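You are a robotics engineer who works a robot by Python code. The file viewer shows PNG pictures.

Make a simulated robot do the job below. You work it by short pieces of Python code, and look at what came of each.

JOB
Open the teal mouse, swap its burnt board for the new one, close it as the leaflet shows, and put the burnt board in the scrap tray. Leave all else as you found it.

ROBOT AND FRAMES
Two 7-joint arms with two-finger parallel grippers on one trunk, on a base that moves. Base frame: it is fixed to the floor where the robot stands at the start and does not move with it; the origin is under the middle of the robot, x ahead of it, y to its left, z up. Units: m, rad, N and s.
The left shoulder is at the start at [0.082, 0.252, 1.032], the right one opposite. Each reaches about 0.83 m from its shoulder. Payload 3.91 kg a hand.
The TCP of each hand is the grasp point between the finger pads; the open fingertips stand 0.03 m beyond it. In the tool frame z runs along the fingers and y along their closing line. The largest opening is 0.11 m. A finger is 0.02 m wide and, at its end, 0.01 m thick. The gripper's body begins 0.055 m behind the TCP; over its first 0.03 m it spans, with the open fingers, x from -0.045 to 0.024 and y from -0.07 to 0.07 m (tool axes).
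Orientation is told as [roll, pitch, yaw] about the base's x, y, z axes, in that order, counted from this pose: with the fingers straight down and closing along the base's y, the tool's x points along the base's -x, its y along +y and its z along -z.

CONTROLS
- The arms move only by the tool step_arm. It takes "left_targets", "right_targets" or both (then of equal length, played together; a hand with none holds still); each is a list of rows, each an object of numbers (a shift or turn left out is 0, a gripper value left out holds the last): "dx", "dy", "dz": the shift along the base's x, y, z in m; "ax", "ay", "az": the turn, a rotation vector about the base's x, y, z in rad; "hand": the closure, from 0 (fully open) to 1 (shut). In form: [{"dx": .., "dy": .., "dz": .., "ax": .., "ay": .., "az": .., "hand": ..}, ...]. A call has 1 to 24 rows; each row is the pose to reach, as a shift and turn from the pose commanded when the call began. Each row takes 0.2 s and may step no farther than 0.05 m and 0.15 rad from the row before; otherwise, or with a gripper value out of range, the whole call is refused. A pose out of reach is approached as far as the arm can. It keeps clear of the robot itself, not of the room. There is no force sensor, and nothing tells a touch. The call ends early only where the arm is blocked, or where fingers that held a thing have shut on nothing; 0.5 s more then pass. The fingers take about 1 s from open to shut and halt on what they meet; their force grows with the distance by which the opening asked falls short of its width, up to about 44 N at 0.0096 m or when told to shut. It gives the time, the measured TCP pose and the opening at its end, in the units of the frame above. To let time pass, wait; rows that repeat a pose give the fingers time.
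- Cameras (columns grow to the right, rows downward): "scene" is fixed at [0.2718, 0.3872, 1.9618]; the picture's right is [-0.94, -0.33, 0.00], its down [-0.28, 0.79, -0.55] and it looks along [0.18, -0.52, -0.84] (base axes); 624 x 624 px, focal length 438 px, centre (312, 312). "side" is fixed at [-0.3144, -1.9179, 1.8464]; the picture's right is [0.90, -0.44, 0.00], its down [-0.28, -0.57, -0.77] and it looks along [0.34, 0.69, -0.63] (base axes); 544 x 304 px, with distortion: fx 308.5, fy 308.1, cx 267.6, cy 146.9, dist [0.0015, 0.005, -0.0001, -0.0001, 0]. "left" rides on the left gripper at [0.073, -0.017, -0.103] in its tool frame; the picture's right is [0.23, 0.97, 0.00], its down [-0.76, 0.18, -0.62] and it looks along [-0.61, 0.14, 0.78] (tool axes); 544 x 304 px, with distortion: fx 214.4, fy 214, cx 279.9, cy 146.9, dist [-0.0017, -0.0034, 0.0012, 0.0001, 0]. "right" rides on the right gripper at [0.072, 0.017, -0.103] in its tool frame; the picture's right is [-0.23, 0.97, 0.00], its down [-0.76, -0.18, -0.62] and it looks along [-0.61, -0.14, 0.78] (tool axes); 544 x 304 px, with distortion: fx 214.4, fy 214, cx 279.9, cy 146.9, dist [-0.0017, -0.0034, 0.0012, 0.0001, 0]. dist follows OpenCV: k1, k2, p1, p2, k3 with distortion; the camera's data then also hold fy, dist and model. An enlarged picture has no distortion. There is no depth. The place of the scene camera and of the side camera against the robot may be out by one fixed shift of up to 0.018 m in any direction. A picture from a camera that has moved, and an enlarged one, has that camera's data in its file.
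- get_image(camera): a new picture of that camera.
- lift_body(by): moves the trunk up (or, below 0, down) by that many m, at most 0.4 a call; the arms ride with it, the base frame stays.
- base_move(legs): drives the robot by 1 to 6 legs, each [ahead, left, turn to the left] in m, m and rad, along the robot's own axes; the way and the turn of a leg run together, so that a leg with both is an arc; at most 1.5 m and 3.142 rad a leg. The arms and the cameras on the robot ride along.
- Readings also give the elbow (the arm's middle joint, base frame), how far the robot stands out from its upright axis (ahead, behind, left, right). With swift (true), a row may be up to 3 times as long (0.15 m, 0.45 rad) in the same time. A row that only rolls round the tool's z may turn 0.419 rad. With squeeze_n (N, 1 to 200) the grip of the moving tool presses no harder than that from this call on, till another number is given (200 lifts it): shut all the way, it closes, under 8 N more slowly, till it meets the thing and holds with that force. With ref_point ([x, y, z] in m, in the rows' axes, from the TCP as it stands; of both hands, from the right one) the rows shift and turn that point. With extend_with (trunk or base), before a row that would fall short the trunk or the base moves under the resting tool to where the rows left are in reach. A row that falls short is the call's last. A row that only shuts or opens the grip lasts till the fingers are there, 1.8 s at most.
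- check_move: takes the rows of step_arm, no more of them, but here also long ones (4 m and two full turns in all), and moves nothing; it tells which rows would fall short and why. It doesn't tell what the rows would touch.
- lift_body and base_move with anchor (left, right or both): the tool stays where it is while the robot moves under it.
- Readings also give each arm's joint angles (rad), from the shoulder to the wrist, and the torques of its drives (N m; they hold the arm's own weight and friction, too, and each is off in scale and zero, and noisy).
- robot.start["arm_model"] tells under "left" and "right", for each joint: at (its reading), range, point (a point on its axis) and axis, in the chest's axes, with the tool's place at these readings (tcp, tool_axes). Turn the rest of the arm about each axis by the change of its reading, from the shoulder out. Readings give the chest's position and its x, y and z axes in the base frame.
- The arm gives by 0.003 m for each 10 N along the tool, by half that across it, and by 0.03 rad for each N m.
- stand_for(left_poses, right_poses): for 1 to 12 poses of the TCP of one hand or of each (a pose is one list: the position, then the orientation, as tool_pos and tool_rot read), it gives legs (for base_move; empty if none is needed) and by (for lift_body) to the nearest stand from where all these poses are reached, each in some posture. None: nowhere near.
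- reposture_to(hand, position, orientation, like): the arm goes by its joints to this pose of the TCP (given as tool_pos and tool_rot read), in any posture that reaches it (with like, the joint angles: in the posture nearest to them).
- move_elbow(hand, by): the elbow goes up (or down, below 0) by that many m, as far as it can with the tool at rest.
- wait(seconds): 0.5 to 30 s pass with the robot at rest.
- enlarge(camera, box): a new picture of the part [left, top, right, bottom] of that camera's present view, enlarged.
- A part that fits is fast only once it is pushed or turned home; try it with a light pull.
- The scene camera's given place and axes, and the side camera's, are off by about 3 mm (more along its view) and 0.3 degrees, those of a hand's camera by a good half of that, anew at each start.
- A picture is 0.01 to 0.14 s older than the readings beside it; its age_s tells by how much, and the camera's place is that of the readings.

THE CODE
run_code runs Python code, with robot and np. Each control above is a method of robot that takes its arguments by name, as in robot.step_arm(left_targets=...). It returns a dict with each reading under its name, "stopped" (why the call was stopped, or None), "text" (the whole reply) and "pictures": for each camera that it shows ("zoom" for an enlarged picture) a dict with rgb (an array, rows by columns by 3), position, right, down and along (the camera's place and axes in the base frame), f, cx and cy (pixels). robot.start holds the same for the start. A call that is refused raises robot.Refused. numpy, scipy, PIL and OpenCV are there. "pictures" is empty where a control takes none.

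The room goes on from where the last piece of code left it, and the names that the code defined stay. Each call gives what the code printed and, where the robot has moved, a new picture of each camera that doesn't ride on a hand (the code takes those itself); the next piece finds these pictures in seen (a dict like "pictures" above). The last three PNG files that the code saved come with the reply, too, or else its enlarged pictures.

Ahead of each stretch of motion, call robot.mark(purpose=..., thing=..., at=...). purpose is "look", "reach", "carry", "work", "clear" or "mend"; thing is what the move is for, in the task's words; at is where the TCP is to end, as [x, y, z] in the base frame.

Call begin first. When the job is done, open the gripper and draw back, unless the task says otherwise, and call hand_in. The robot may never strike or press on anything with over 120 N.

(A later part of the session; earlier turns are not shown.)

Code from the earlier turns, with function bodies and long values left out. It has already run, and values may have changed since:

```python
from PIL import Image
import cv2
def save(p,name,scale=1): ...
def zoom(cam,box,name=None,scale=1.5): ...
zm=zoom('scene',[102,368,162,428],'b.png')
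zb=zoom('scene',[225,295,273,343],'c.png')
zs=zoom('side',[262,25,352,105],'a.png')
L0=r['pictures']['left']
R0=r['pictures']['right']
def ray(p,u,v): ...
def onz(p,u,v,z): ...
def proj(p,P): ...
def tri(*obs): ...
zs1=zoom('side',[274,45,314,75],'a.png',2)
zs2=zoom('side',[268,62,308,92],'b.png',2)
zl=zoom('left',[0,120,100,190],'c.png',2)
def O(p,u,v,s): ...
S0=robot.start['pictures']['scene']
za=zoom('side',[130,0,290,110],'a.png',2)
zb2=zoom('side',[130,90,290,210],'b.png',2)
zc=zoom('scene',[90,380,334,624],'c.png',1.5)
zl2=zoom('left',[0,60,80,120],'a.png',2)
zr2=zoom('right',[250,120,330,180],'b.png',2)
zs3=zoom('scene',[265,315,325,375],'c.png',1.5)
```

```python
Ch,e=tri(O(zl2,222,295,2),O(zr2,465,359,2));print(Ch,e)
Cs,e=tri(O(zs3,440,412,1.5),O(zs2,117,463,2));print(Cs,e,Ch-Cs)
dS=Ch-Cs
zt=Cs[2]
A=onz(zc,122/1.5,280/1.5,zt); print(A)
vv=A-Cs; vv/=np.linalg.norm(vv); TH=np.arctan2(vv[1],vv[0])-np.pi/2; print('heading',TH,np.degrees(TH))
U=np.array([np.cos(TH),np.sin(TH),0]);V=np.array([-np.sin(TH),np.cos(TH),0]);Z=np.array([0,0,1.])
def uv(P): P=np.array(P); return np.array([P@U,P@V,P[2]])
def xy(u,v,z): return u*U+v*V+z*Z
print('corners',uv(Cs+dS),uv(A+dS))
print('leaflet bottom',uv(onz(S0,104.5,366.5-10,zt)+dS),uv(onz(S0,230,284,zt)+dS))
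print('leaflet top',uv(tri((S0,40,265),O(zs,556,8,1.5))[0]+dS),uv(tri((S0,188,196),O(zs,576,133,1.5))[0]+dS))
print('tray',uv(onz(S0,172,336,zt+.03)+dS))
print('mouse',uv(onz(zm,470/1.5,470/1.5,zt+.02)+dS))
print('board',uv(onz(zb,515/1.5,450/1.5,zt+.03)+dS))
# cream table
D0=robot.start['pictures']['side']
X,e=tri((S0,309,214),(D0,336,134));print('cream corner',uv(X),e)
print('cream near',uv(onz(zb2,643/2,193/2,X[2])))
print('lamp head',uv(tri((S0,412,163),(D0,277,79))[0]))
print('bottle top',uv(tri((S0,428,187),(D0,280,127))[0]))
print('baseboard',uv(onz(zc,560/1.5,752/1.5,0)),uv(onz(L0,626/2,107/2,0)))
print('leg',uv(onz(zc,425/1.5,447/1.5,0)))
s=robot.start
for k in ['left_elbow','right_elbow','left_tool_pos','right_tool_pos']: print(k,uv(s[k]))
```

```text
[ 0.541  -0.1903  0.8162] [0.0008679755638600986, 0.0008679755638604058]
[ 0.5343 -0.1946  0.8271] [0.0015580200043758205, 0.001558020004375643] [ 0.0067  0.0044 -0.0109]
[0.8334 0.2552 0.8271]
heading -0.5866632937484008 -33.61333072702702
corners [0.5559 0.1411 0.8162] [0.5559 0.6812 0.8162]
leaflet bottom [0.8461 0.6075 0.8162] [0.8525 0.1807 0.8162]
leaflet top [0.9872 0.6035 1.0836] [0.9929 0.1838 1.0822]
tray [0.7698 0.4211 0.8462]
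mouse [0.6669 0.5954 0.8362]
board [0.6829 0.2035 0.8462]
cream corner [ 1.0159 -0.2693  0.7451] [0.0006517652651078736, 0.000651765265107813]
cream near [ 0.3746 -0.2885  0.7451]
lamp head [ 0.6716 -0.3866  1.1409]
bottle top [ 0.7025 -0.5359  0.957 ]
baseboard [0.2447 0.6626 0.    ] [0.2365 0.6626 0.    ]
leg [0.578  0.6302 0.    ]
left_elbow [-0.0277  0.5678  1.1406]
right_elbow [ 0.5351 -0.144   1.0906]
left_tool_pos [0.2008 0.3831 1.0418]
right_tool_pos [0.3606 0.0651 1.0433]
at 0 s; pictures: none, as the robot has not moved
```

```python
from scipy.spatial.transform import Rotation as Rot
from scipy.optimize import least_squares
AM=robot.start['arm_model']
R0T=np.diag([-1.,1,-1])
def Rtool(rpy): return Rot.from_euler('xyz',rpy).as_matrix()@R0T
def fk(hand,q,cp,cR):
    m=AM[hand]; R=np.eye(3); t=np.zeros(3); pts=[]
    for i in range(7):
        p=np.array(m['point'][i]); a=np.array(m['axis'][i]); a=a/np.linalg.norm(a)
        pts.append(R@p+t)
        Ri=Rot.from_rotvec(a*(q[i]-m['at'][i])).as_matrix()
        t=t+R@(p-Ri@p); R=R@Ri
    tcp=R@np.array(m['tcp'])+t; Rt=R@np.array(m['tool_axes']).T
    return cp+cR@tcp, cR@Rt, np.array([cp+cR@p for p in pts])
s=robot.start
cp0=np.array(s['chest position']); cR0=np.array(s['chest axes']).T
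for h in ('left','right'):
    p,R,pts=fk(h,s[h+'_joint angles'],cp0,cR0); print(p,s[h+'_tool_pos']);print(R);print(pts)
def pose(u,v,z,yaw): return [float(x) for x in xy(u,v,z)]+[0,0,float(TH+yaw)]
for yaw in (0,np.pi):
    print(robot.stand_for(right_poses=[pose(.667,.595,.86,yaw),pose(.667,.595,.95,yaw),pose(.77,.42,.87,yaw),pose(.683,.2,.86,yaw)])['text'])
    print(robot.stand_for(left_poses=[pose(.667,.595,.86,yaw),pose(.667,.595,.95,yaw),pose(.77,.42,.87,yaw),pose(.683,.2,.86,yaw)])['text'])
r=robot.check_move(right_targets=[dict(dx=.2,dy=0,dz=-.1)]);print(r)
```

```text
[0.3794 0.2073 1.0422] [0.3793, 0.2079, 1.0418]
[[-1.     -0.0026 -0.0001]
 [-0.0025  1.     -0.002 ]
 [ 0.0001 -0.002  -1.    ]]
[[0.0817 0.1813 1.0335]
 [0.0817 0.2513 1.0335]
 [0.1387 0.3283 1.0616]
 [0.2904 0.4889 1.1413]
 [0.3355 0.4053 1.1806]
 [0.3794 0.2077 1.2322]
 [0.3794 0.2075 1.1771]]
[ 0.3357 -0.1459  1.0453] [0.3364, -0.1454, 1.0433]
[[-1.      0.0003  0.0001]
 [ 0.0003  1.     -0.0012]
 [-0.0001 -0.0011 -1.    ]]
[[ 0.0817 -0.1827  1.0335]
 [ 0.0817 -0.2527  1.0335]
 [ 0.1639 -0.3081  1.0451]
 [ 0.3671 -0.4166  1.0908]
 [ 0.3752 -0.3305  1.1465]
 [ 0.3357 -0.1457  1.2352]
 [ 0.3357 -0.1458  1.1803]]
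legs: [[0.3, 0.15, 0.0], [0.0, 0.0, 0.262]]
by: 0.0
legs: [[0.225, -0.075, 0.0], [0.0, 0.0, -0.524]]
by: 0.0
legs: [[0.3, 0.15, 0.0], [0.0, 0.0, 0.262]]
by: 0.0
legs: [[0.225, -0.075, 0.0], [0.0, 0.0, -0.524]]
by: 0.0
{'stopped': None, 'text': 'every row is in reach', 'every row is in reach': '', 'pictures': {}}
at 0 s; pictures: scene, side
```

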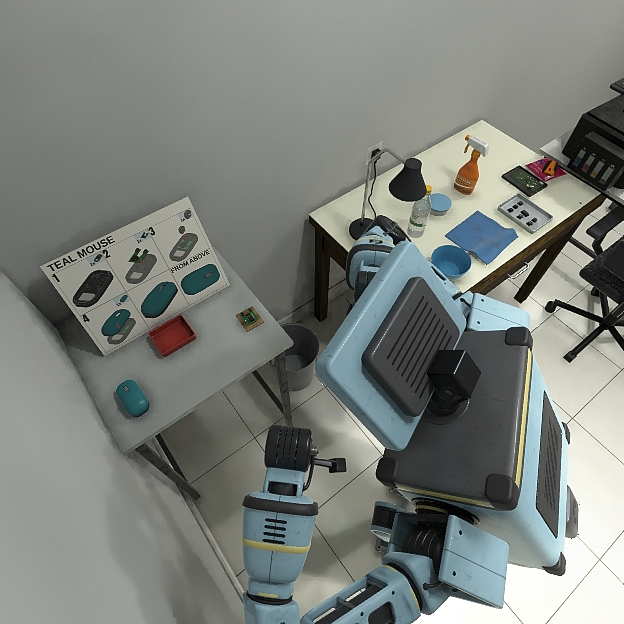

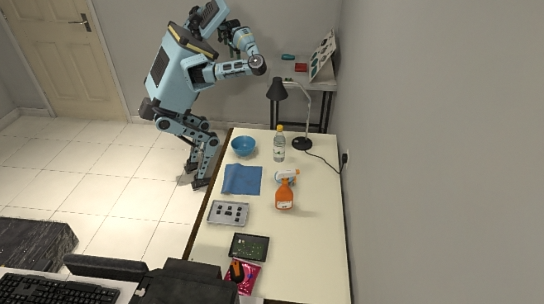

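```python
zg=zoom('side',[208,14,272,64],'a.png',2)
print(proj(zg,s['left_tool_pos'])*2,proj(zg,s['right_tool_pos'])*2)
zg2=zoom('right',[110,90,250,210],'b.png',2)
zg3=zoom('right',[340,60,480,180],'c.png',2)
```

```text
[[338.7796 297.3856]] [[494.3819 529.5427]]
at 0 s; pictures: a.png, b.png, c.png
```

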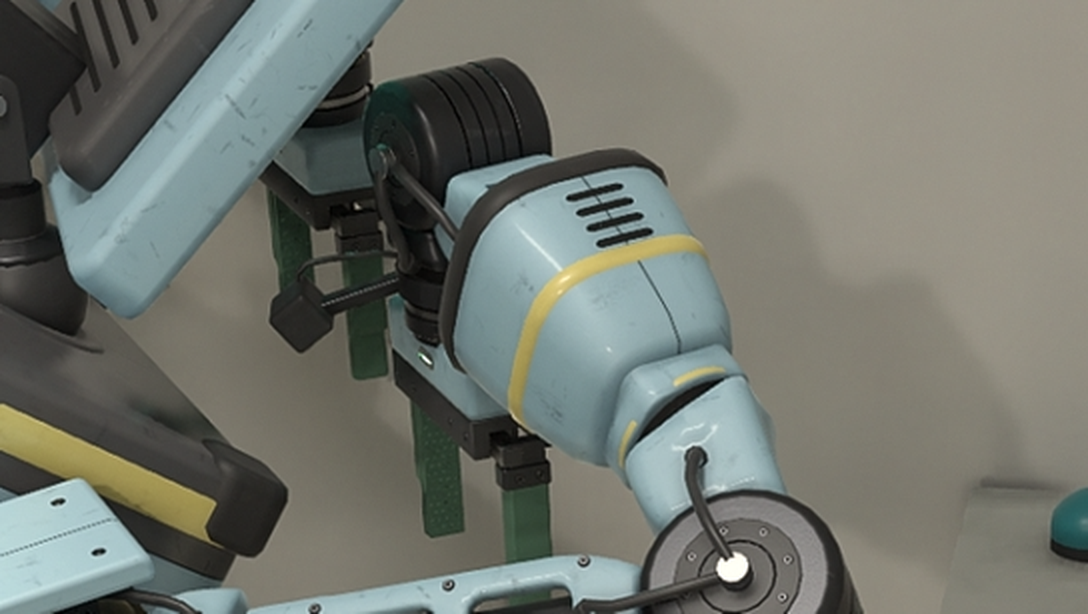

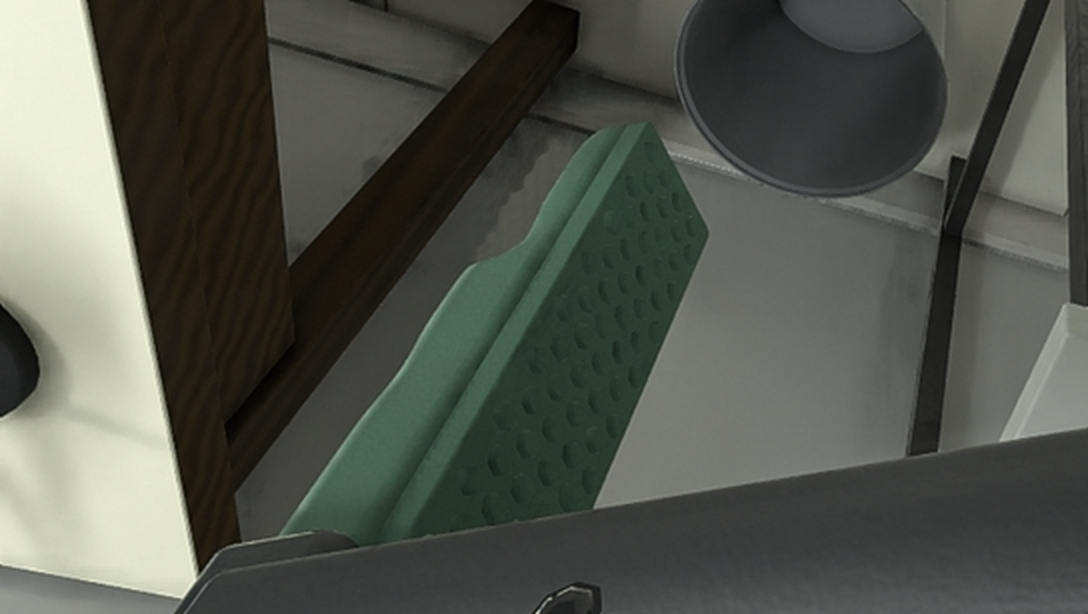

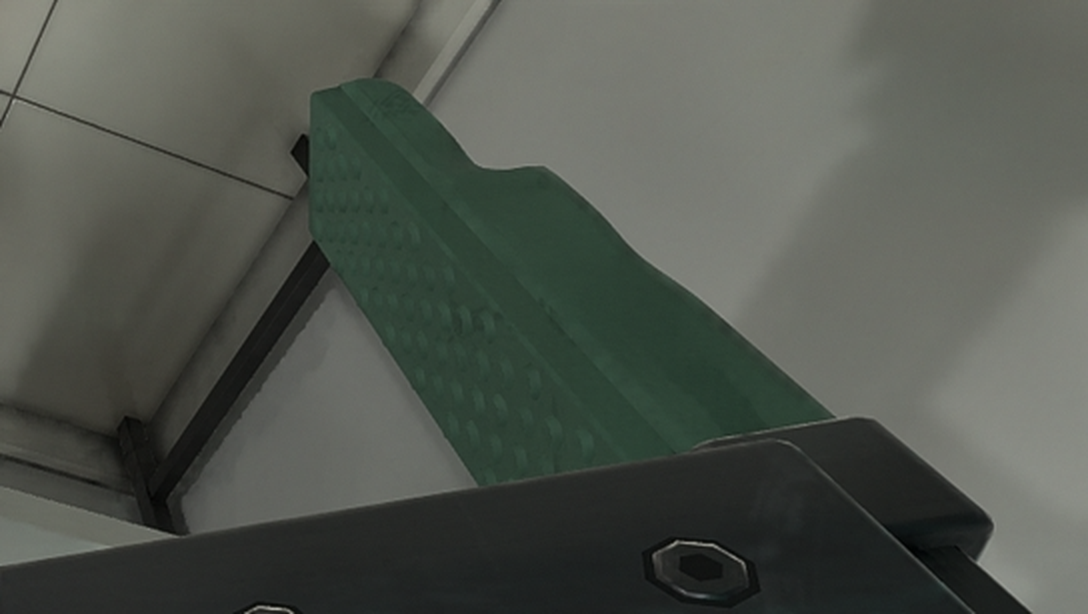

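```python
def onplane(p,u,v,n,c):
    o,d=ray(p,u,v); n=np.array(n,float); return o+d*(c-o@n)/(d@n)
for nm,px in dict(hip=(306,175),hipback=(266,165),knee=(562,272),kneefront=(594,265),pack=(178,110),packr=(250,155),torsofr=(430,120),torsobk=(265,55),heel=(458,510)).items():
    print(nm,onplane(zb2,px[0]/2,px[1]/2,[0,1,0],-0.14)+dS)
print('head corners',tri((S0,404,449),O(za,487,150,2)),tri((S0,408,241),O(za,656,50,2)),tri((S0,466,325),O(za,522,220,2)))
print('bin',uv(onz(S0,294,350,0.3)),uv(onz(S0,318,350,0.3)))
print('lamp base',uv(tri((S0,361,229),(D0,302,143))[0]+dS),'lamp bend',uv(tri((S0,371,165),(D0,309,99))[0]+dS))
def ik(hand,P,R,cp,cR,q0,ez=None,w=1e-3):
    rg=np.array(AM[hand]['range'])
    q0=np.clip(q0,rg[:,0]+1e-3,rg[:,1]-1e-3)
    def f(q):
        p,Rt,pts=fk(hand,q,cp,cR)
        e=np.r_[p-P,0.3*Rot.from_matrix(Rt@R.T).as_rotvec(),w*(q-q0)]
        if ez is not None: e=np.r_[e,0.1*(pts[3][2]-ez)]
        return e
    r=least_squares(f,q0,bounds=(rg[:,0],rg[:,1])); p,Rt,pts=fk(hand,r.x,cp,cR)
    return r.x,np.linalg.norm(p-P),pts
def Rz(a): return Rot.from_rotvec([0,0,a]).as_matrix()
for (u0,v0,turn) in [(0.33,0,0),(0.32,-0.01,-0.1),(0.30,0.0,-0.15)]:
    b=xy(u0,v0,0); Rb=Rz(turn); cp=b+Rb@cp0; cR=Rb@cR0
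    print('stand',u0,v0,turn,'R hand',uv(b+Rb@s['right_tool_pos']),'R elbow',uv(b+Rb@s['right_elbow']),'L elbow',uv(b+Rb@s['left_elbow']),'hip',uv(b+Rb@[-.15,-.16,.6]))
    q=np.array(s['left_joint angles']);q[6]=0
    for nm,T in dict(mouse=(.667,.595,.86),tray=(.77,.42,.87),board=(.683,.2,.87),boardup=(.683,.2,.92)).items():
        q,e,pts=ik('left',xy(*T),Rtool([0,0,TH+np.pi]),cp,cR,q)
        Prel=Rb.T@(xy(*T)-b); d=Prel-np.array(s['left_tool_pos'])
        t=robot.check_move(left_targets=[dict(dx=d[0],dy=d[1],dz=d[2],az=TH+np.pi-turn)])['text']
        print('  ',nm,round(e,4),q.round(2),uv(pts[3]),t)
```

```text
hip [-0.1866 -0.1356  0.6737]
hipback [-0.23   -0.1356  0.7025]
knee [ 0.1233 -0.1356  0.4054]
kneefront [ 0.1717 -0.1356  0.4013]
pack [-0.3094 -0.1356  0.8067]
packr [-0.245  -0.1356  0.7222]
torsofr [-0.0203 -0.1356  0.7088]
torsobk [-0.1973 -0.1356  0.8527]
heel [-0.0932 -0.1356  0.0055]
head corners (array([0.1948, 0.1214, 1.1734]), [0.003826176909336158, 0.0038261769093360367]) (array([ 0.2942, -0.2019,  1.3496]), [0.00635880835249487, 0.006358808352494908]) (array([ 0.1411, -0.1643,  1.1933]), [0.011979719663436228, 0.011979719663436146])
bin [ 0.7701 -0.0015  0.3   ] [ 0.7082 -0.0837  0.3   ]
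lamp base [ 0.8286 -0.3706  0.7359] lamp bend [ 0.8369 -0.3769  1.0254]
stand 0.33 0 0 R hand [0.6906 0.0651 1.0433] R elbow [ 0.8651 -0.144   1.0906] L elbow [0.3023 0.5678 1.1406] hip [ 0.2937 -0.2163  0.6   ]
   mouse 0.0 [ 2.28  0.76 -1.72  1.38 -1.47  1.53  0.02] [0.3593 0.572  1.0606] every row is in reach
   tray 0.0 [ 2.29  0.37 -1.69  1.35 -1.44  1.53  0.38] [0.4741 0.5075 1.0701] every row is in reach
   board 0.0 [ 2.34  0.17 -1.66  1.87 -1.42  1.46  1.1 ] [0.5174 0.459  1.0882] every row is in reach
   boardup 0.0 [ 2.41  0.18 -1.58  1.85 -1.33  1.53  1.08] [0.5121 0.4571 1.1141] every row is in reach
stand 0.32 -0.01 -0.1 R hand [0.6853 0.0188 1.0433] R elbow [ 0.838  -0.2067  1.0906] L elbow [0.3492 0.5578 1.1406] hip [ 0.2622 -0.2216  0.6   ]
   mouse 0.0 [ 2.29  0.91 -1.72  1.43 -1.49  1.54  0.02] [0.3592 0.5726 1.0582] every row is in reach
   tray 0.0 [ 2.29  0.52 -1.69  1.42 -1.45  1.53  0.41] [0.4762 0.5145 1.0689] every row is in reach
   board 0.0 [ 2.33  0.31 -1.67  1.94 -1.43  1.47  1.13] [0.5257 0.4645 1.0859] every row is in reach
   boardup 0.0 [ 2.41  0.31 -1.59  1.91 -1.33  1.54  1.11] [0.5205 0.4626 1.1118] every row is in reach
stand 0.3 0.0 -0.15 R hand [0.6663 0.0105 1.0433] R elbow [ 0.8075 -0.2223  1.0906] L elbow [0.3575 0.5656 1.1406] hip [ 0.2317 -0.2084  0.6   ]
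   mouse 0.0 [ 2.29  0.94 -1.72  1.45 -1.49  1.54  0.06] [0.3586 0.5829 1.0577] every row is in reach
   tray 0.0 [ 2.29  0.54 -1.69  1.41 -1.45  1.53  0.43] [0.4779 0.5197 1.0682] every row is in reach
   board 0.0 [ 2.33  0.31 -1.67  1.9  -1.44  1.48  1.14] [0.5278 0.4658 1.0846] every row is in reach
   boardup 0.0 [ 2.4   0.32 -1.6   1.88 -1.34  1.55  1.12] [0.5228 0.464  1.1103] every row is in reach
at 0 s; pictures: scene, side
```

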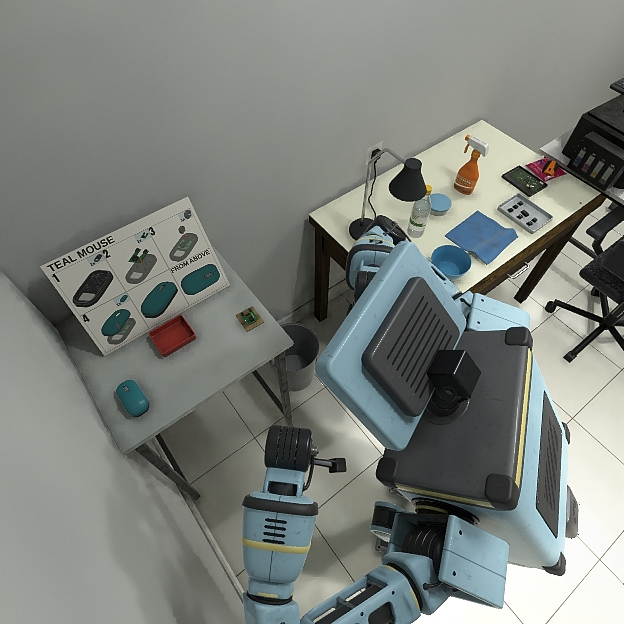

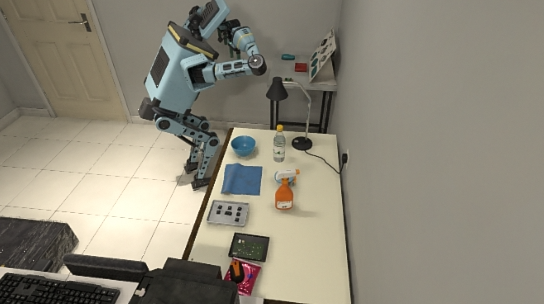

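```python
for nm,px,h in [('rearL bottom',(566,772),0),('rearR bottom',(702,683),0),('rearL seam',(559,750),.009),('rearR seam',(690,662),.009),('front split',(324,227),.022),('slot fl',(329,297),.028),('slot fr',(377,268),.028),('slot rl',(379,384),.034),('slot rr',(426,354),.034),('sideL',(305,555),.012),('sideR',(640,385),.015)]:
    print(nm,uv(onz(zm,px[0]/1.5,px[1]/1.5,zt+h)+dS))
turn=-0.1
d=xy(0.32,-0.012,0); leg=Rz(-turn/2)@d
robot.mark(purpose='reach',thing='teal mouse',at=[float(x) for x in xy(.667,.595,.93)])
r=robot.base_move(legs=[[float(leg[0]),float(leg[1]),turn]]); print(r['text']); last=r
```

```text
rearL bottom [0.6176 0.6075 0.8162]
rearR bottom [0.6182 0.582  0.8162]
rearL seam [0.6171 0.6058 0.8252]
rearR seam [0.6181 0.5812 0.8252]
front split [0.7234 0.5966 0.8382]
slot fl [0.7067 0.6007 0.8442]
slot fr [0.7067 0.5918 0.8442]
slot rl [0.6827 0.5999 0.8502]
slot rr [0.683  0.5911 0.8502]
sideL [0.6742 0.6256 0.8282]
sideR [0.6666 0.5656 0.8312]
time: 6.7
left_tool_pos: [0.652, -0.0119, 1.0418]
left_tool_rot: [-0.001, -0.001, -0.097]
left_finger_gap: 0.1098
left_joint angles: [2.621, 0.88, -1.417, 2.14, -1.037, 1.819, -1.787]
left_joint torques: [13.1, -3.05, 6.25, -3.26, 0.09, -0.03, 0.21]
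left_elbow: [0.5924, 0.2769, 1.1407]
right_tool_pos: [0.574, -0.3594, 1.0437]
right_tool_rot: [0.0, 0.0, -0.097]
right_finger_gap: 0.1102
right_joint angles: [2.304, 0.588, -0.979, 2.211, -1.035, 2.011, -1.36]
right_joint torques: [13.62, -1.36, 5.56, -2.4, 0.01, 0.04, 0.04]
right_elbow: [0.5774, -0.6342, 1.0903]
trunk travel left (down, up): [-0.293, 0.221]
robot x, y, heading: [0.251, -0.1807, -0.097]
stands out: [0.438, 0.317, 0.557, 0.492]
chest position: [0.3193, -0.1883, 1.0452]
chest axes: [[0.8255, -0.0806, -0.5586], [0.0972, 0.9953, 0.0], [0.556, -0.0543, 0.8294]]
stopped in leg 1: the robot was blocked (the scanner: something stands in the base's way); the commanded pose is now the measured one
at 7 s; pictures: scene, side
```

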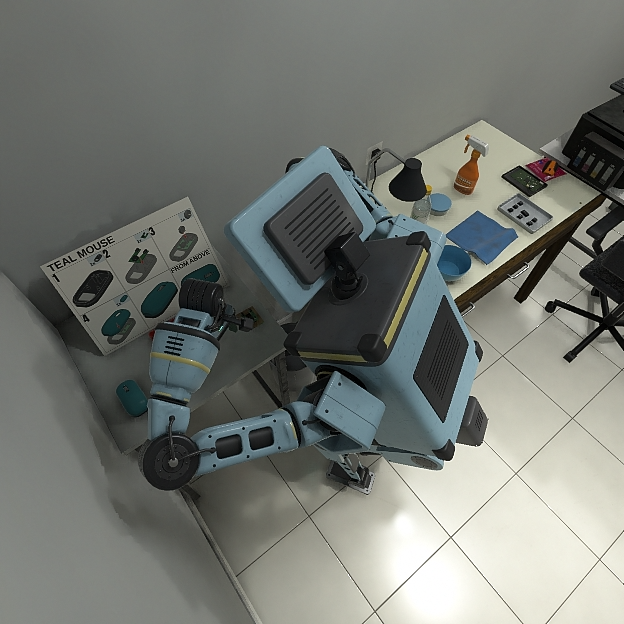

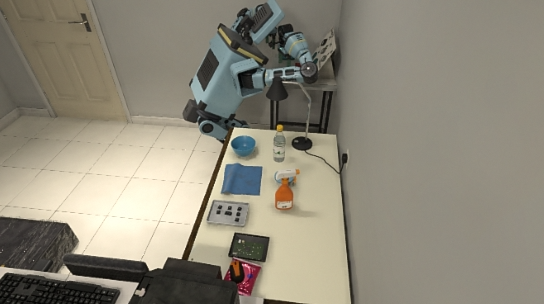

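```python
L1=robot.get_image(camera='left')['pictures']['left']; save(L1,'a.png',2)
cp=np.array(last['chest position']); cR=np.array(last['chest axes']).T
YAW=TH+np.pi
def smooth(t): return t*t*(3-2*t)
P0=np.array(last['left_tool_pos']); y0=last['left_tool_rot'][2]
P1=xy(.667,.588,.935)
rows=[];q=np.array(last['left_joint angles']);N=23
for i in range(1,N+1):
    t=i/N; a=min(1,i/19)*(YAW-y0)
    p=P0+(P1-P0)*smooth(t)
    d=p-P0; rows.append(dict(dx=float(d[0]),dy=float(d[1]),dz=float(d[2]),az=float(a),hand=float(0.25*min(1,i/10))))
    q,e,pts=ik('left',p,Rtool([0,0,y0+a]),cp,cR,q)
    if i%2: print(i,uv(p),round(e,4),uv(pts[3]),q.round(2))
print(robot.check_move(left_targets=rows)['text'])
zz=zoom('scene',[350,130,480,290],'b.png',1.3)
```

```text
1 [0.5502 0.3523 1.0412] 0.0 [0.337  0.5577 1.1439] [ 2.64  0.88 -1.44  2.14 -1.04  1.81 -1.66]
3 [0.555  0.3621 1.0368] 0.0 [0.3317 0.5586 1.1447] [ 2.65  0.9  -1.49  2.12 -1.06  1.79 -1.42]
5 [0.5638 0.3798 1.0289] 0.0 [0.326  0.5608 1.1418] [ 2.66  0.92 -1.54  2.09 -1.09  1.78 -1.21]
7 [0.5756 0.4035 1.0181] 0.0 [0.3214 0.5633 1.1367] [ 2.65  0.94 -1.59  2.04 -1.14  1.76 -1.02]
9 [0.5894 0.4315 1.0055] 0.0 [0.319  0.5656 1.1309] [ 2.64  0.95 -1.65  1.97 -1.2   1.75 -0.84]
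11 [0.6045 0.4618 0.9919] 0.0 [0.3199 0.5671 1.1253] [ 2.62  0.96 -1.7   1.88 -1.25  1.72 -0.67]
13 [0.6197 0.4926 0.978 ] 0.0 [0.3241 0.5677 1.1204] [ 2.59  0.95 -1.74  1.78 -1.29  1.7  -0.49]
15 [0.6343 0.5219 0.9648] 0.0 [0.3313 0.5674 1.1164] [ 2.57  0.93 -1.77  1.68 -1.32  1.67 -0.31]
17 [0.6472 0.548  0.953 ] 0.0 [0.3405 0.5662 1.1131] [ 2.55  0.91 -1.8   1.57 -1.34  1.65 -0.12]
19 [0.6576 0.569  0.9436] 0.0 [0.3497 0.5645 1.1107] [ 2.53  0.88 -1.83  1.47 -1.34  1.62  0.08]
21 [0.6645 0.5829 0.9373] 0.0 [0.357  0.5632 1.1077] [ 2.51  0.86 -1.83  1.41 -1.35  1.61  0.03]
23 [0.667 0.588 0.935] 0.0 [0.3599 0.5626 1.1066] [ 2.5   0.85 -1.83  1.38 -1.35  1.61  0.01]
every row is in reach
at 7 s; pictures: scene, side, a.png, b.png
```

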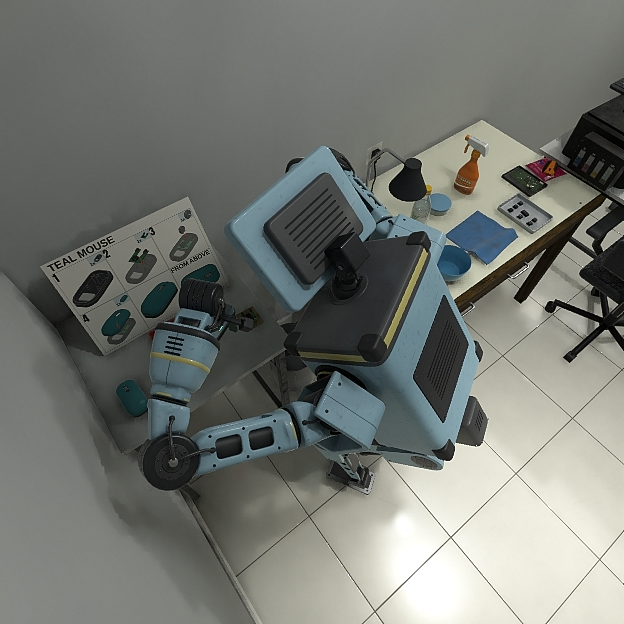

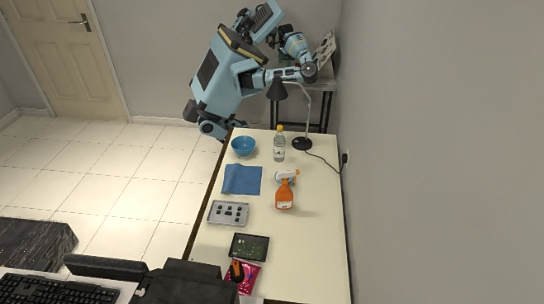

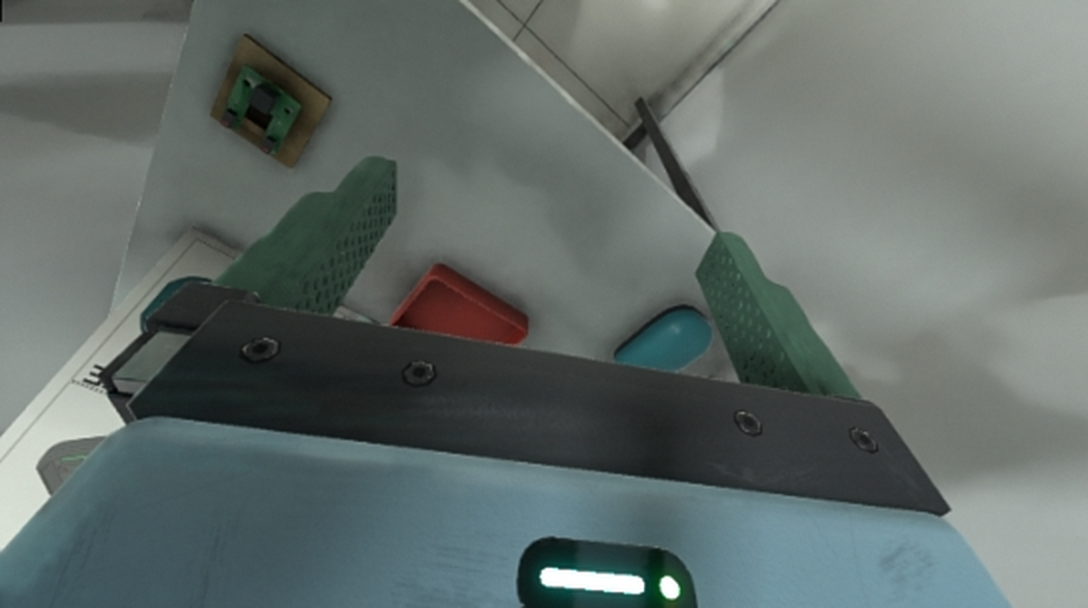

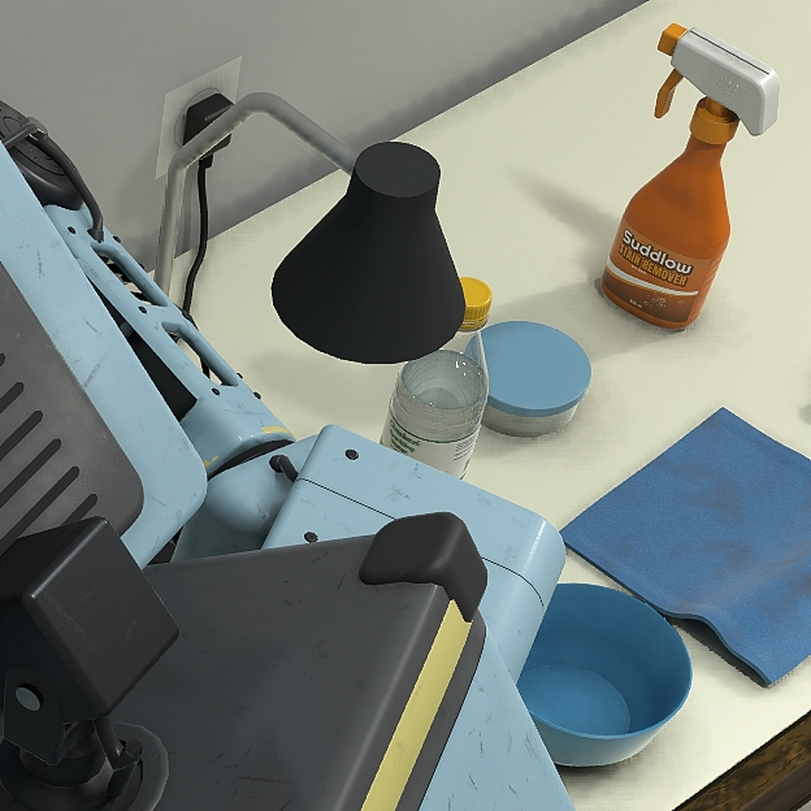

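```python
zl3=zoom('left',[90,14,190,86],'a.png',2)
zl4=zoom('left',[285,140,375,192])
def go(P,yaw=None,hand=None,n=None,via=None,**kw):
    """straight (or through via points) to table-frame point P from commanded pose"""
    global CMD,CYAW,last
    tgt=xy(*P); y=CYAW if yaw is None else yaw
    pts=[CMD]+([xy(*w) for w in via] if via else [])+[tgt]
    seg=np.array([np.linalg.norm(b-a) for a,b in zip(pts,pts[1:])]); S=np.r_[0,np.cumsum(seg)]+np.arange(len(pts))*1e-9
    if n is None: n=int(max(2,np.ceil(S[-1]*1.5/0.04),np.ceil(abs(y-CYAW)*1.5/0.14)))
    rows=[]
    for i in range(1,n+1):
        t=smooth(i/n); p=np.array([np.interp(t*S[-1],S,[w[k] for w in pts]) for k in range(3)])-CMD
        row=dict(dx=float(p[0]),dy=float(p[1]),dz=float(p[2]),az=float((y-CYAW)*t))
        if hand is not None: row['hand']=float(hand)
        rows.append(row)
    last=robot.step_arm(left_targets=rows,**kw)
    if last['stopped']:
        print('STOPPED',last['stopped']); CMD=np.array(last['left_tool_pos']); CYAW=last['left_tool_rot'][2]
    else: CMD=tgt; CYAW=y
    rep(); return last
def rep():
    print('t',last['time'],'tcp',uv(last['left_tool_pos']),'cmd',uv(CMD),'rot',np.array(last['left_tool_rot'])-[0,0,YAW],'gap',last['left_finger_gap'],'elbow',uv(last['left_elbow']),'tq',last['left_joint torques'])
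robot.mark(purpose='reach',thing='shell of the teal mouse',at=[float(x) for x in xy(.667,.595,.86)])
last=robot.step_arm(left_targets=rows[:14])
k=rows[13]; CMD=P0+[k['dx'],k['dy'],k['dz']]; CYAW=y0+k['az']; rep(); print(last['text'])
if not last['stopped'] and uv(last['left_elbow'])[1]<0.585:
    rest=[{kk:(rw[kk]-k[kk] if kk!='hand' else rw[kk]) for kk in rw} for rw in rows[14:]]
    L2=robot.get_image(camera='left')['pictures']['left']
    pc=proj(L2,xy(.667,.595,.83))[0]; print(pc)
    try: zl5=zoom('left',[int(max(0,pc[0]-70)),int(max(0,pc[1]-45)),int(min(544,pc[0]+70)),int(pc[1]+45)])
    except Exception as ex: print(ex)
    last=robot.step_arm(left_targets=rest); CMD=P1.copy(); CYAW=YAW; rep(); print(last['text'])
L3=robot.get_image(camera='left')['pictures']['left']; save(L3,'b.png',2)
```

```text
t 10.1 tcp [0.6267 0.5067 0.9719] cmd [0.6271 0.5075 0.9713] rot [-0.004   0.     -0.6959] gap 0.0819 elbow [0.3289 0.5646 1.1206] tq [16.21, -3.39, 8.02, -1.41, -0.04, -0.15, 0.24]
time: 10.1
left_tool_pos: [0.8024, 0.0751, 0.9719]
left_tool_rot: [-0.004, 0.0, 1.859]
left_finger_gap: 0.0819
left_joint angles: [2.59, 0.935, -1.765, 1.731, -1.304, 1.682, -0.4]
left_joint torques: [16.21, -3.39, 8.02, -1.41, -0.04, -0.15, 0.24]
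left_elbow: [0.5865, 0.2881, 1.1206]
right_tool_pos: [0.574, -0.3594, 1.0437]
right_tool_rot: [0.0, 0.0, -0.097]
right_finger_gap: 0.1102
right_joint angles: [2.304, 0.588, -0.977, 2.211, -1.035, 2.011, -1.36]
right_joint torques: [13.49, -0.64, 5.54, -2.29, 0.03, 0.02, 0.1]
right_elbow: [0.5774, -0.6342, 1.0903]
left joints allow a turn about the tool's z of: [2.618, -3.491]
trunk travel left (down, up): [-0.293, 0.221]
robot x, y, heading: [0.251, -0.1807, -0.097]
stands out: [0.589, 0.317, 0.575, 0.492]
chest position: [0.3194, -0.1883, 1.0451]
chest axes: [[0.8254, -0.0806, -0.5587], [0.0972, 0.9953, 0.0], [0.5561, -0.0543, 0.8294]]
[195.6247  66.7513]
t 12.1 tcp [0.6659 0.5883 0.9337] cmd [0.667 0.588 0.935] rot [-0.002  -0.001  -0.0009] gap 0.0819 elbow [0.3592 0.5614 1.1044] tq [18.2, -3.27, 7.72, -1.06, -0.02, -0.1, 0.22]
time: 12.1
left_tool_pos: [0.8802, 0.1213, 0.9337]
left_tool_rot: [-0.002, -0.001, 2.554]
left_finger_gap: 0.0819
left_joint angles: [2.505, 0.852, -1.838, 1.381, -1.353, 1.607, 0.014]
left_joint torques: [18.2, -3.27, 7.72, -1.06, -0.02, -0.1, 0.22]
left_elbow: [0.6099, 0.2687, 1.1044]
right_tool_pos: [0.5741, -0.3594, 1.0437]
right_tool_rot: [0.0, 0.0, -0.097]
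right_finger_gap: 0.1102
right_joint angles: [2.302, 0.59, -0.979, 2.213, -1.037, 2.009, -1.36]
right_joint torques: [13.96, -1.19, 5.34, -2.18, -0.01, 0.02, 0.02]
right_elbow: [0.5796, -0.6307, 1.0918]
left joints allow a turn about the tool's z of: [2.967, -2.967]
trunk travel left (down, up): [-0.293, 0.221]
robot x, y, heading: [0.251, -0.1807, -0.097]
stands out: [0.692, 0.316, 0.556, 0.492]
chest position: [0.3181, -0.1882, 1.0446]
chest axes: [[0.8258, -0.0807, -0.5581], [0.0972, 0.9953, 0.0], [0.5555, -0.0543, 0.8298]]
at 12 s; pictures: scene, side, a.png, b.png
```

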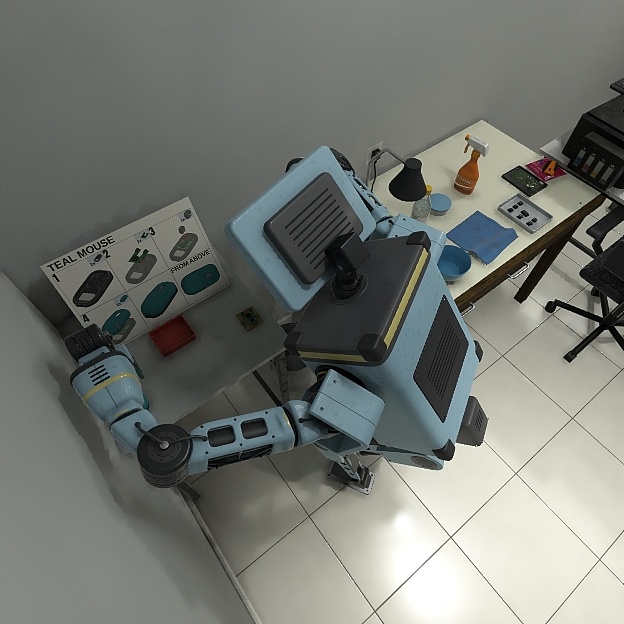

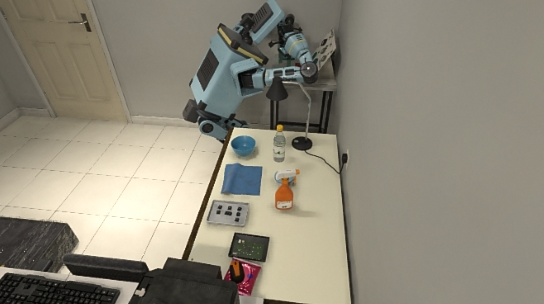

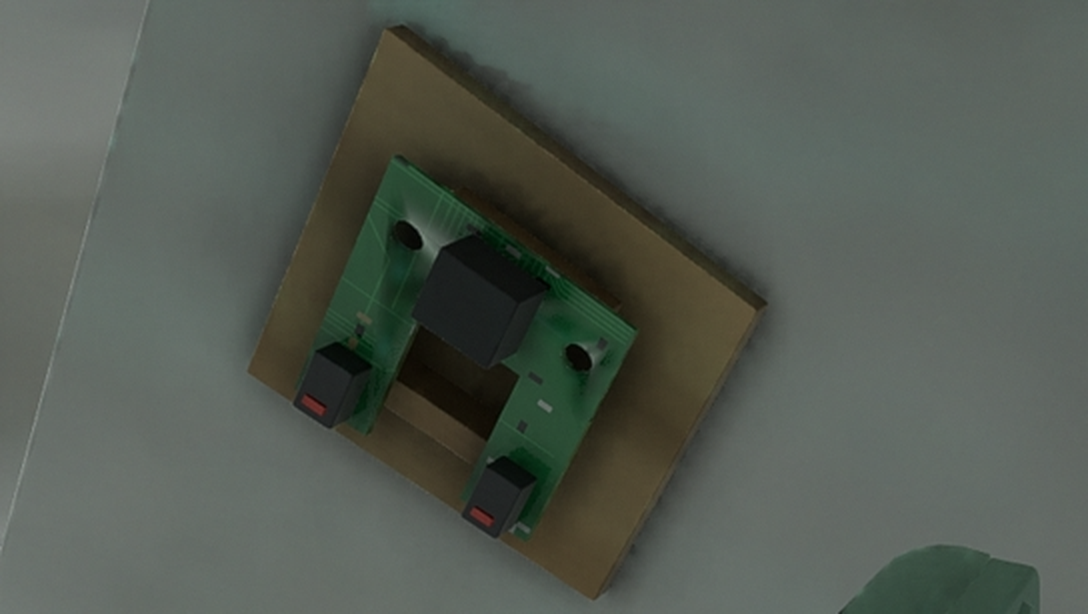

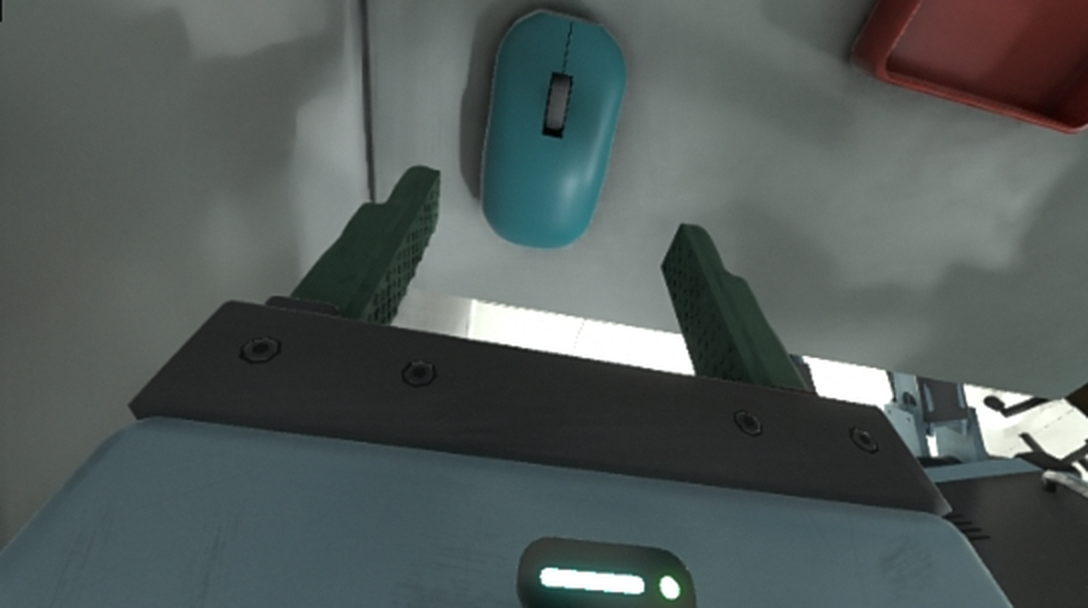

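```python
zl6=zoom('left',[170,0,390,130],'a.png',2)
save(zl5,'b.png',2); save(zl4,'c.png',2)
for nm,a,b in [('btnR',(208,378),(314,405)),('btnL',(352,442),(481,517)),('holeR',(274,285),(407,235)),('holeL',(419,353),(579,357)),('card nr top',(257,159),(386,29)),('card nr bot',(275,147),(404,25)),('card nl top',(572,315),(758,309)),('card nl bot',(587,303),(767,302)),('card fl',(479,456),(596,601)),('card fr',(178,318),(246,371))]:
    X,e=tri(O(zl,*a,2),O(zl3,*b,2)); print(nm,uv(X),round(e[0],4))
```

```text
btnR [0.7206 0.1863 0.8353] 0.0001
btnL [0.722  0.2135 0.8348] 0.0002
holeR [0.6864 0.1876 0.8293] 0.0
holeL [0.6871 0.215  0.8291] 0.0003
card nr top [0.6638 0.172  0.8186] 0.0002
card nr bot [0.6635 0.1721 0.8144] 0.0
card nl top [0.6653 0.2323 0.8183] 0.0003
card nl bot [0.6655 0.2322 0.8139] 0.0002
card fl [0.7369 0.23   0.8174] 0.0005
card fr [0.7354 0.1691 0.8174] 0.0001
at 12 s; pictures: a.png, b.png, c.png
```

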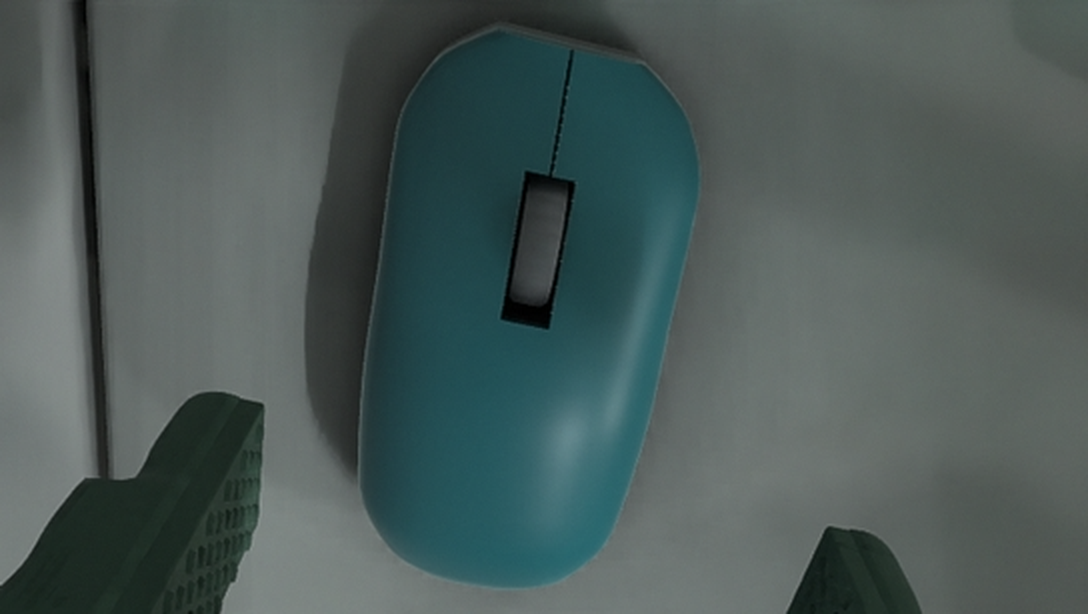

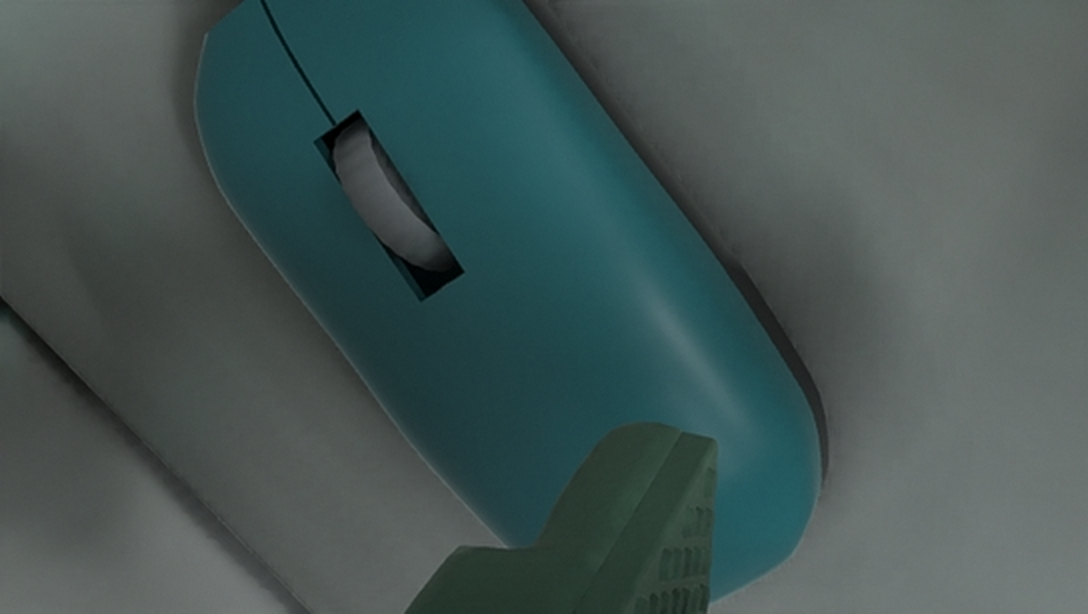

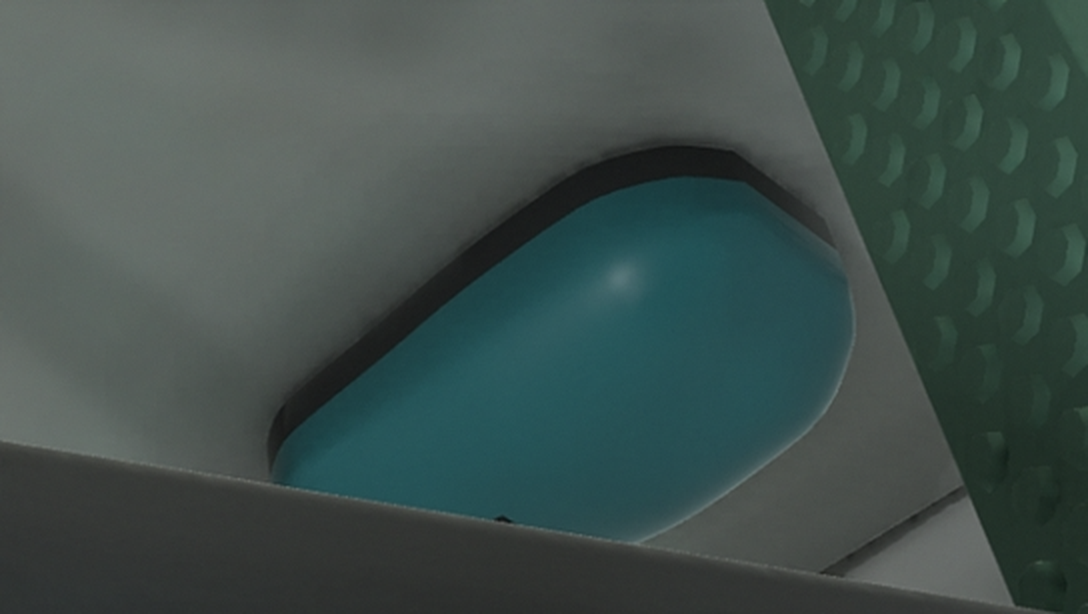

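```python
for nm,a,b in [('fl',(525,171),(314,141)),('fr',(576,181),(359,109)),('rl',(500,319),(421,302)),('rr',(550,329),(465,272))]:
    X,e=tri(O(zl6,*a,2),O(zl5,*b,2)); print(nm,uv(X),round(e[0],4))
X,e=tri(O(zl6,550,329,2),O(zl4,502,516,2)); print('rr',uv(X),e)
X,e=tri(O(zl5,794,556,2),O(zl4,746,182,2)); print('rear seam',uv(X),e)
for zz_ in (0.814,0.816): print('rear bottom',uv(onz(zl4,736/2,151/2,zz_)))
print('rear seam',uv(onplane(zl4,746/2,182/2,U,uv(onz(zl4,736/2,151/2,.815))[0])))
def ortho(ps,c,z,half=(0.06,0.06),res=0.00013,gain=1.0,grid=0.01,name=None,gamma=1.0):
    # top view in table frame: up=+u, left=+v
    if isinstance(ps,dict): ps=[ps]
    H=int(2*half[0]/res);W=int(2*half[1]/res)
    uu=c[0]+half[0]-(np.arange(H)+.5)*res; vv=c[1]+half[1]-(np.arange(W)+.5)*res
    P=(uu[:,None,None]*U+vv[None,:,None]*V+z*Z).reshape(-1,3)
    out=np.zeros((H,W,3),np.uint8)
    for p in ps:
        px=(proj(p,P).reshape(H,W,2)-0.5).astype(np.float32)
        im=cv2.remap(p['rgb'],px[...,0],px[...,1],cv2.INTER_CUBIC)
        h,w=p['rgb'].shape[:2]; m=(px[...,0]>=1)&(px[...,0]<w-2)&(px[...,1]>=1)&(px[...,1]<h-2); out[m]=im[m]
    raw=out.copy()
    out=np.clip(255*(out/255.*gain)**gamma,0,255).astype(np.uint8)
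    if name:
        for g in np.arange(np.ceil((c[0]-half[0])/grid),np.floor((c[0]+half[0])/grid)+1):
            y=int(round((c[0]+half[0]-g*grid)/res)); cv2.line(out,(0,y),(14,y),(255,255,0),1); cv2.putText(out,'%.3f'%(g*grid),(16,y+4),0,0.4,(255,255,0),1)
        for g in np.arange(np.ceil((c[1]-half[1])/grid),np.floor((c[1]+half[1])/grid)+1):
            x=int(round((c[1]+half[1]-g*grid)/res)); cv2.line(out,(x,0),(x,14),(255,255,0),1); cv2.putText(out,'%.3f'%(g*grid),(x-18,26),0,0.4,(255,255,0),1)
        Image.fromarray(out).save(name)
    return raw
ortho(zl6,(.67,.595),.826,half=(.07,.05),res=0.00015,name='a.png',gain=1.5)
f1=zoom('left',[180,72,260,117],'b.png',2); f2=zoom('left',[300,102,380,147],'c.png',2)
def toolpts(pts,r=None):
    r=r or last
    return np.array(r['left_tool_pos'])+np.array(pts)@Rtool(r['left_tool_rot']).T
g=last['left_finger_gap']/2
print(proj(f1,toolpts([[.01,-g,.03],[-.01,-g,.03]]))*2,proj(f2,toolpts([[.01,g,.03],[-.01,g,.03]]))*2)
```

```text
fl [0.7024 0.5989 0.851 ] 0.0011
fr [0.7027 0.5902 0.8507] 0.0009
rl [0.6791 0.5983 0.8566] 0.001
rr [0.6795 0.5892 0.8569] 0.0009
rr [0.6777 0.5892 0.8538] [0.00016839088265009538, 0.00016839088265021383]
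rear seam [0.6124 0.5833 0.8287] [0.001535951905532666, 0.0015359519055326758]
rear bottom [0.6151 0.5875 0.814 ]
rear bottom [0.6144 0.5857 0.816 ]
rear seam [0.6147 0.586  0.8236]
[[561.6512 162.2238]
 [537.9735 522.3109]] [[525.229   99.238 ]
 [384.6717 408.5356]]
at 12 s; pictures: a.png, b.png, c.png
```

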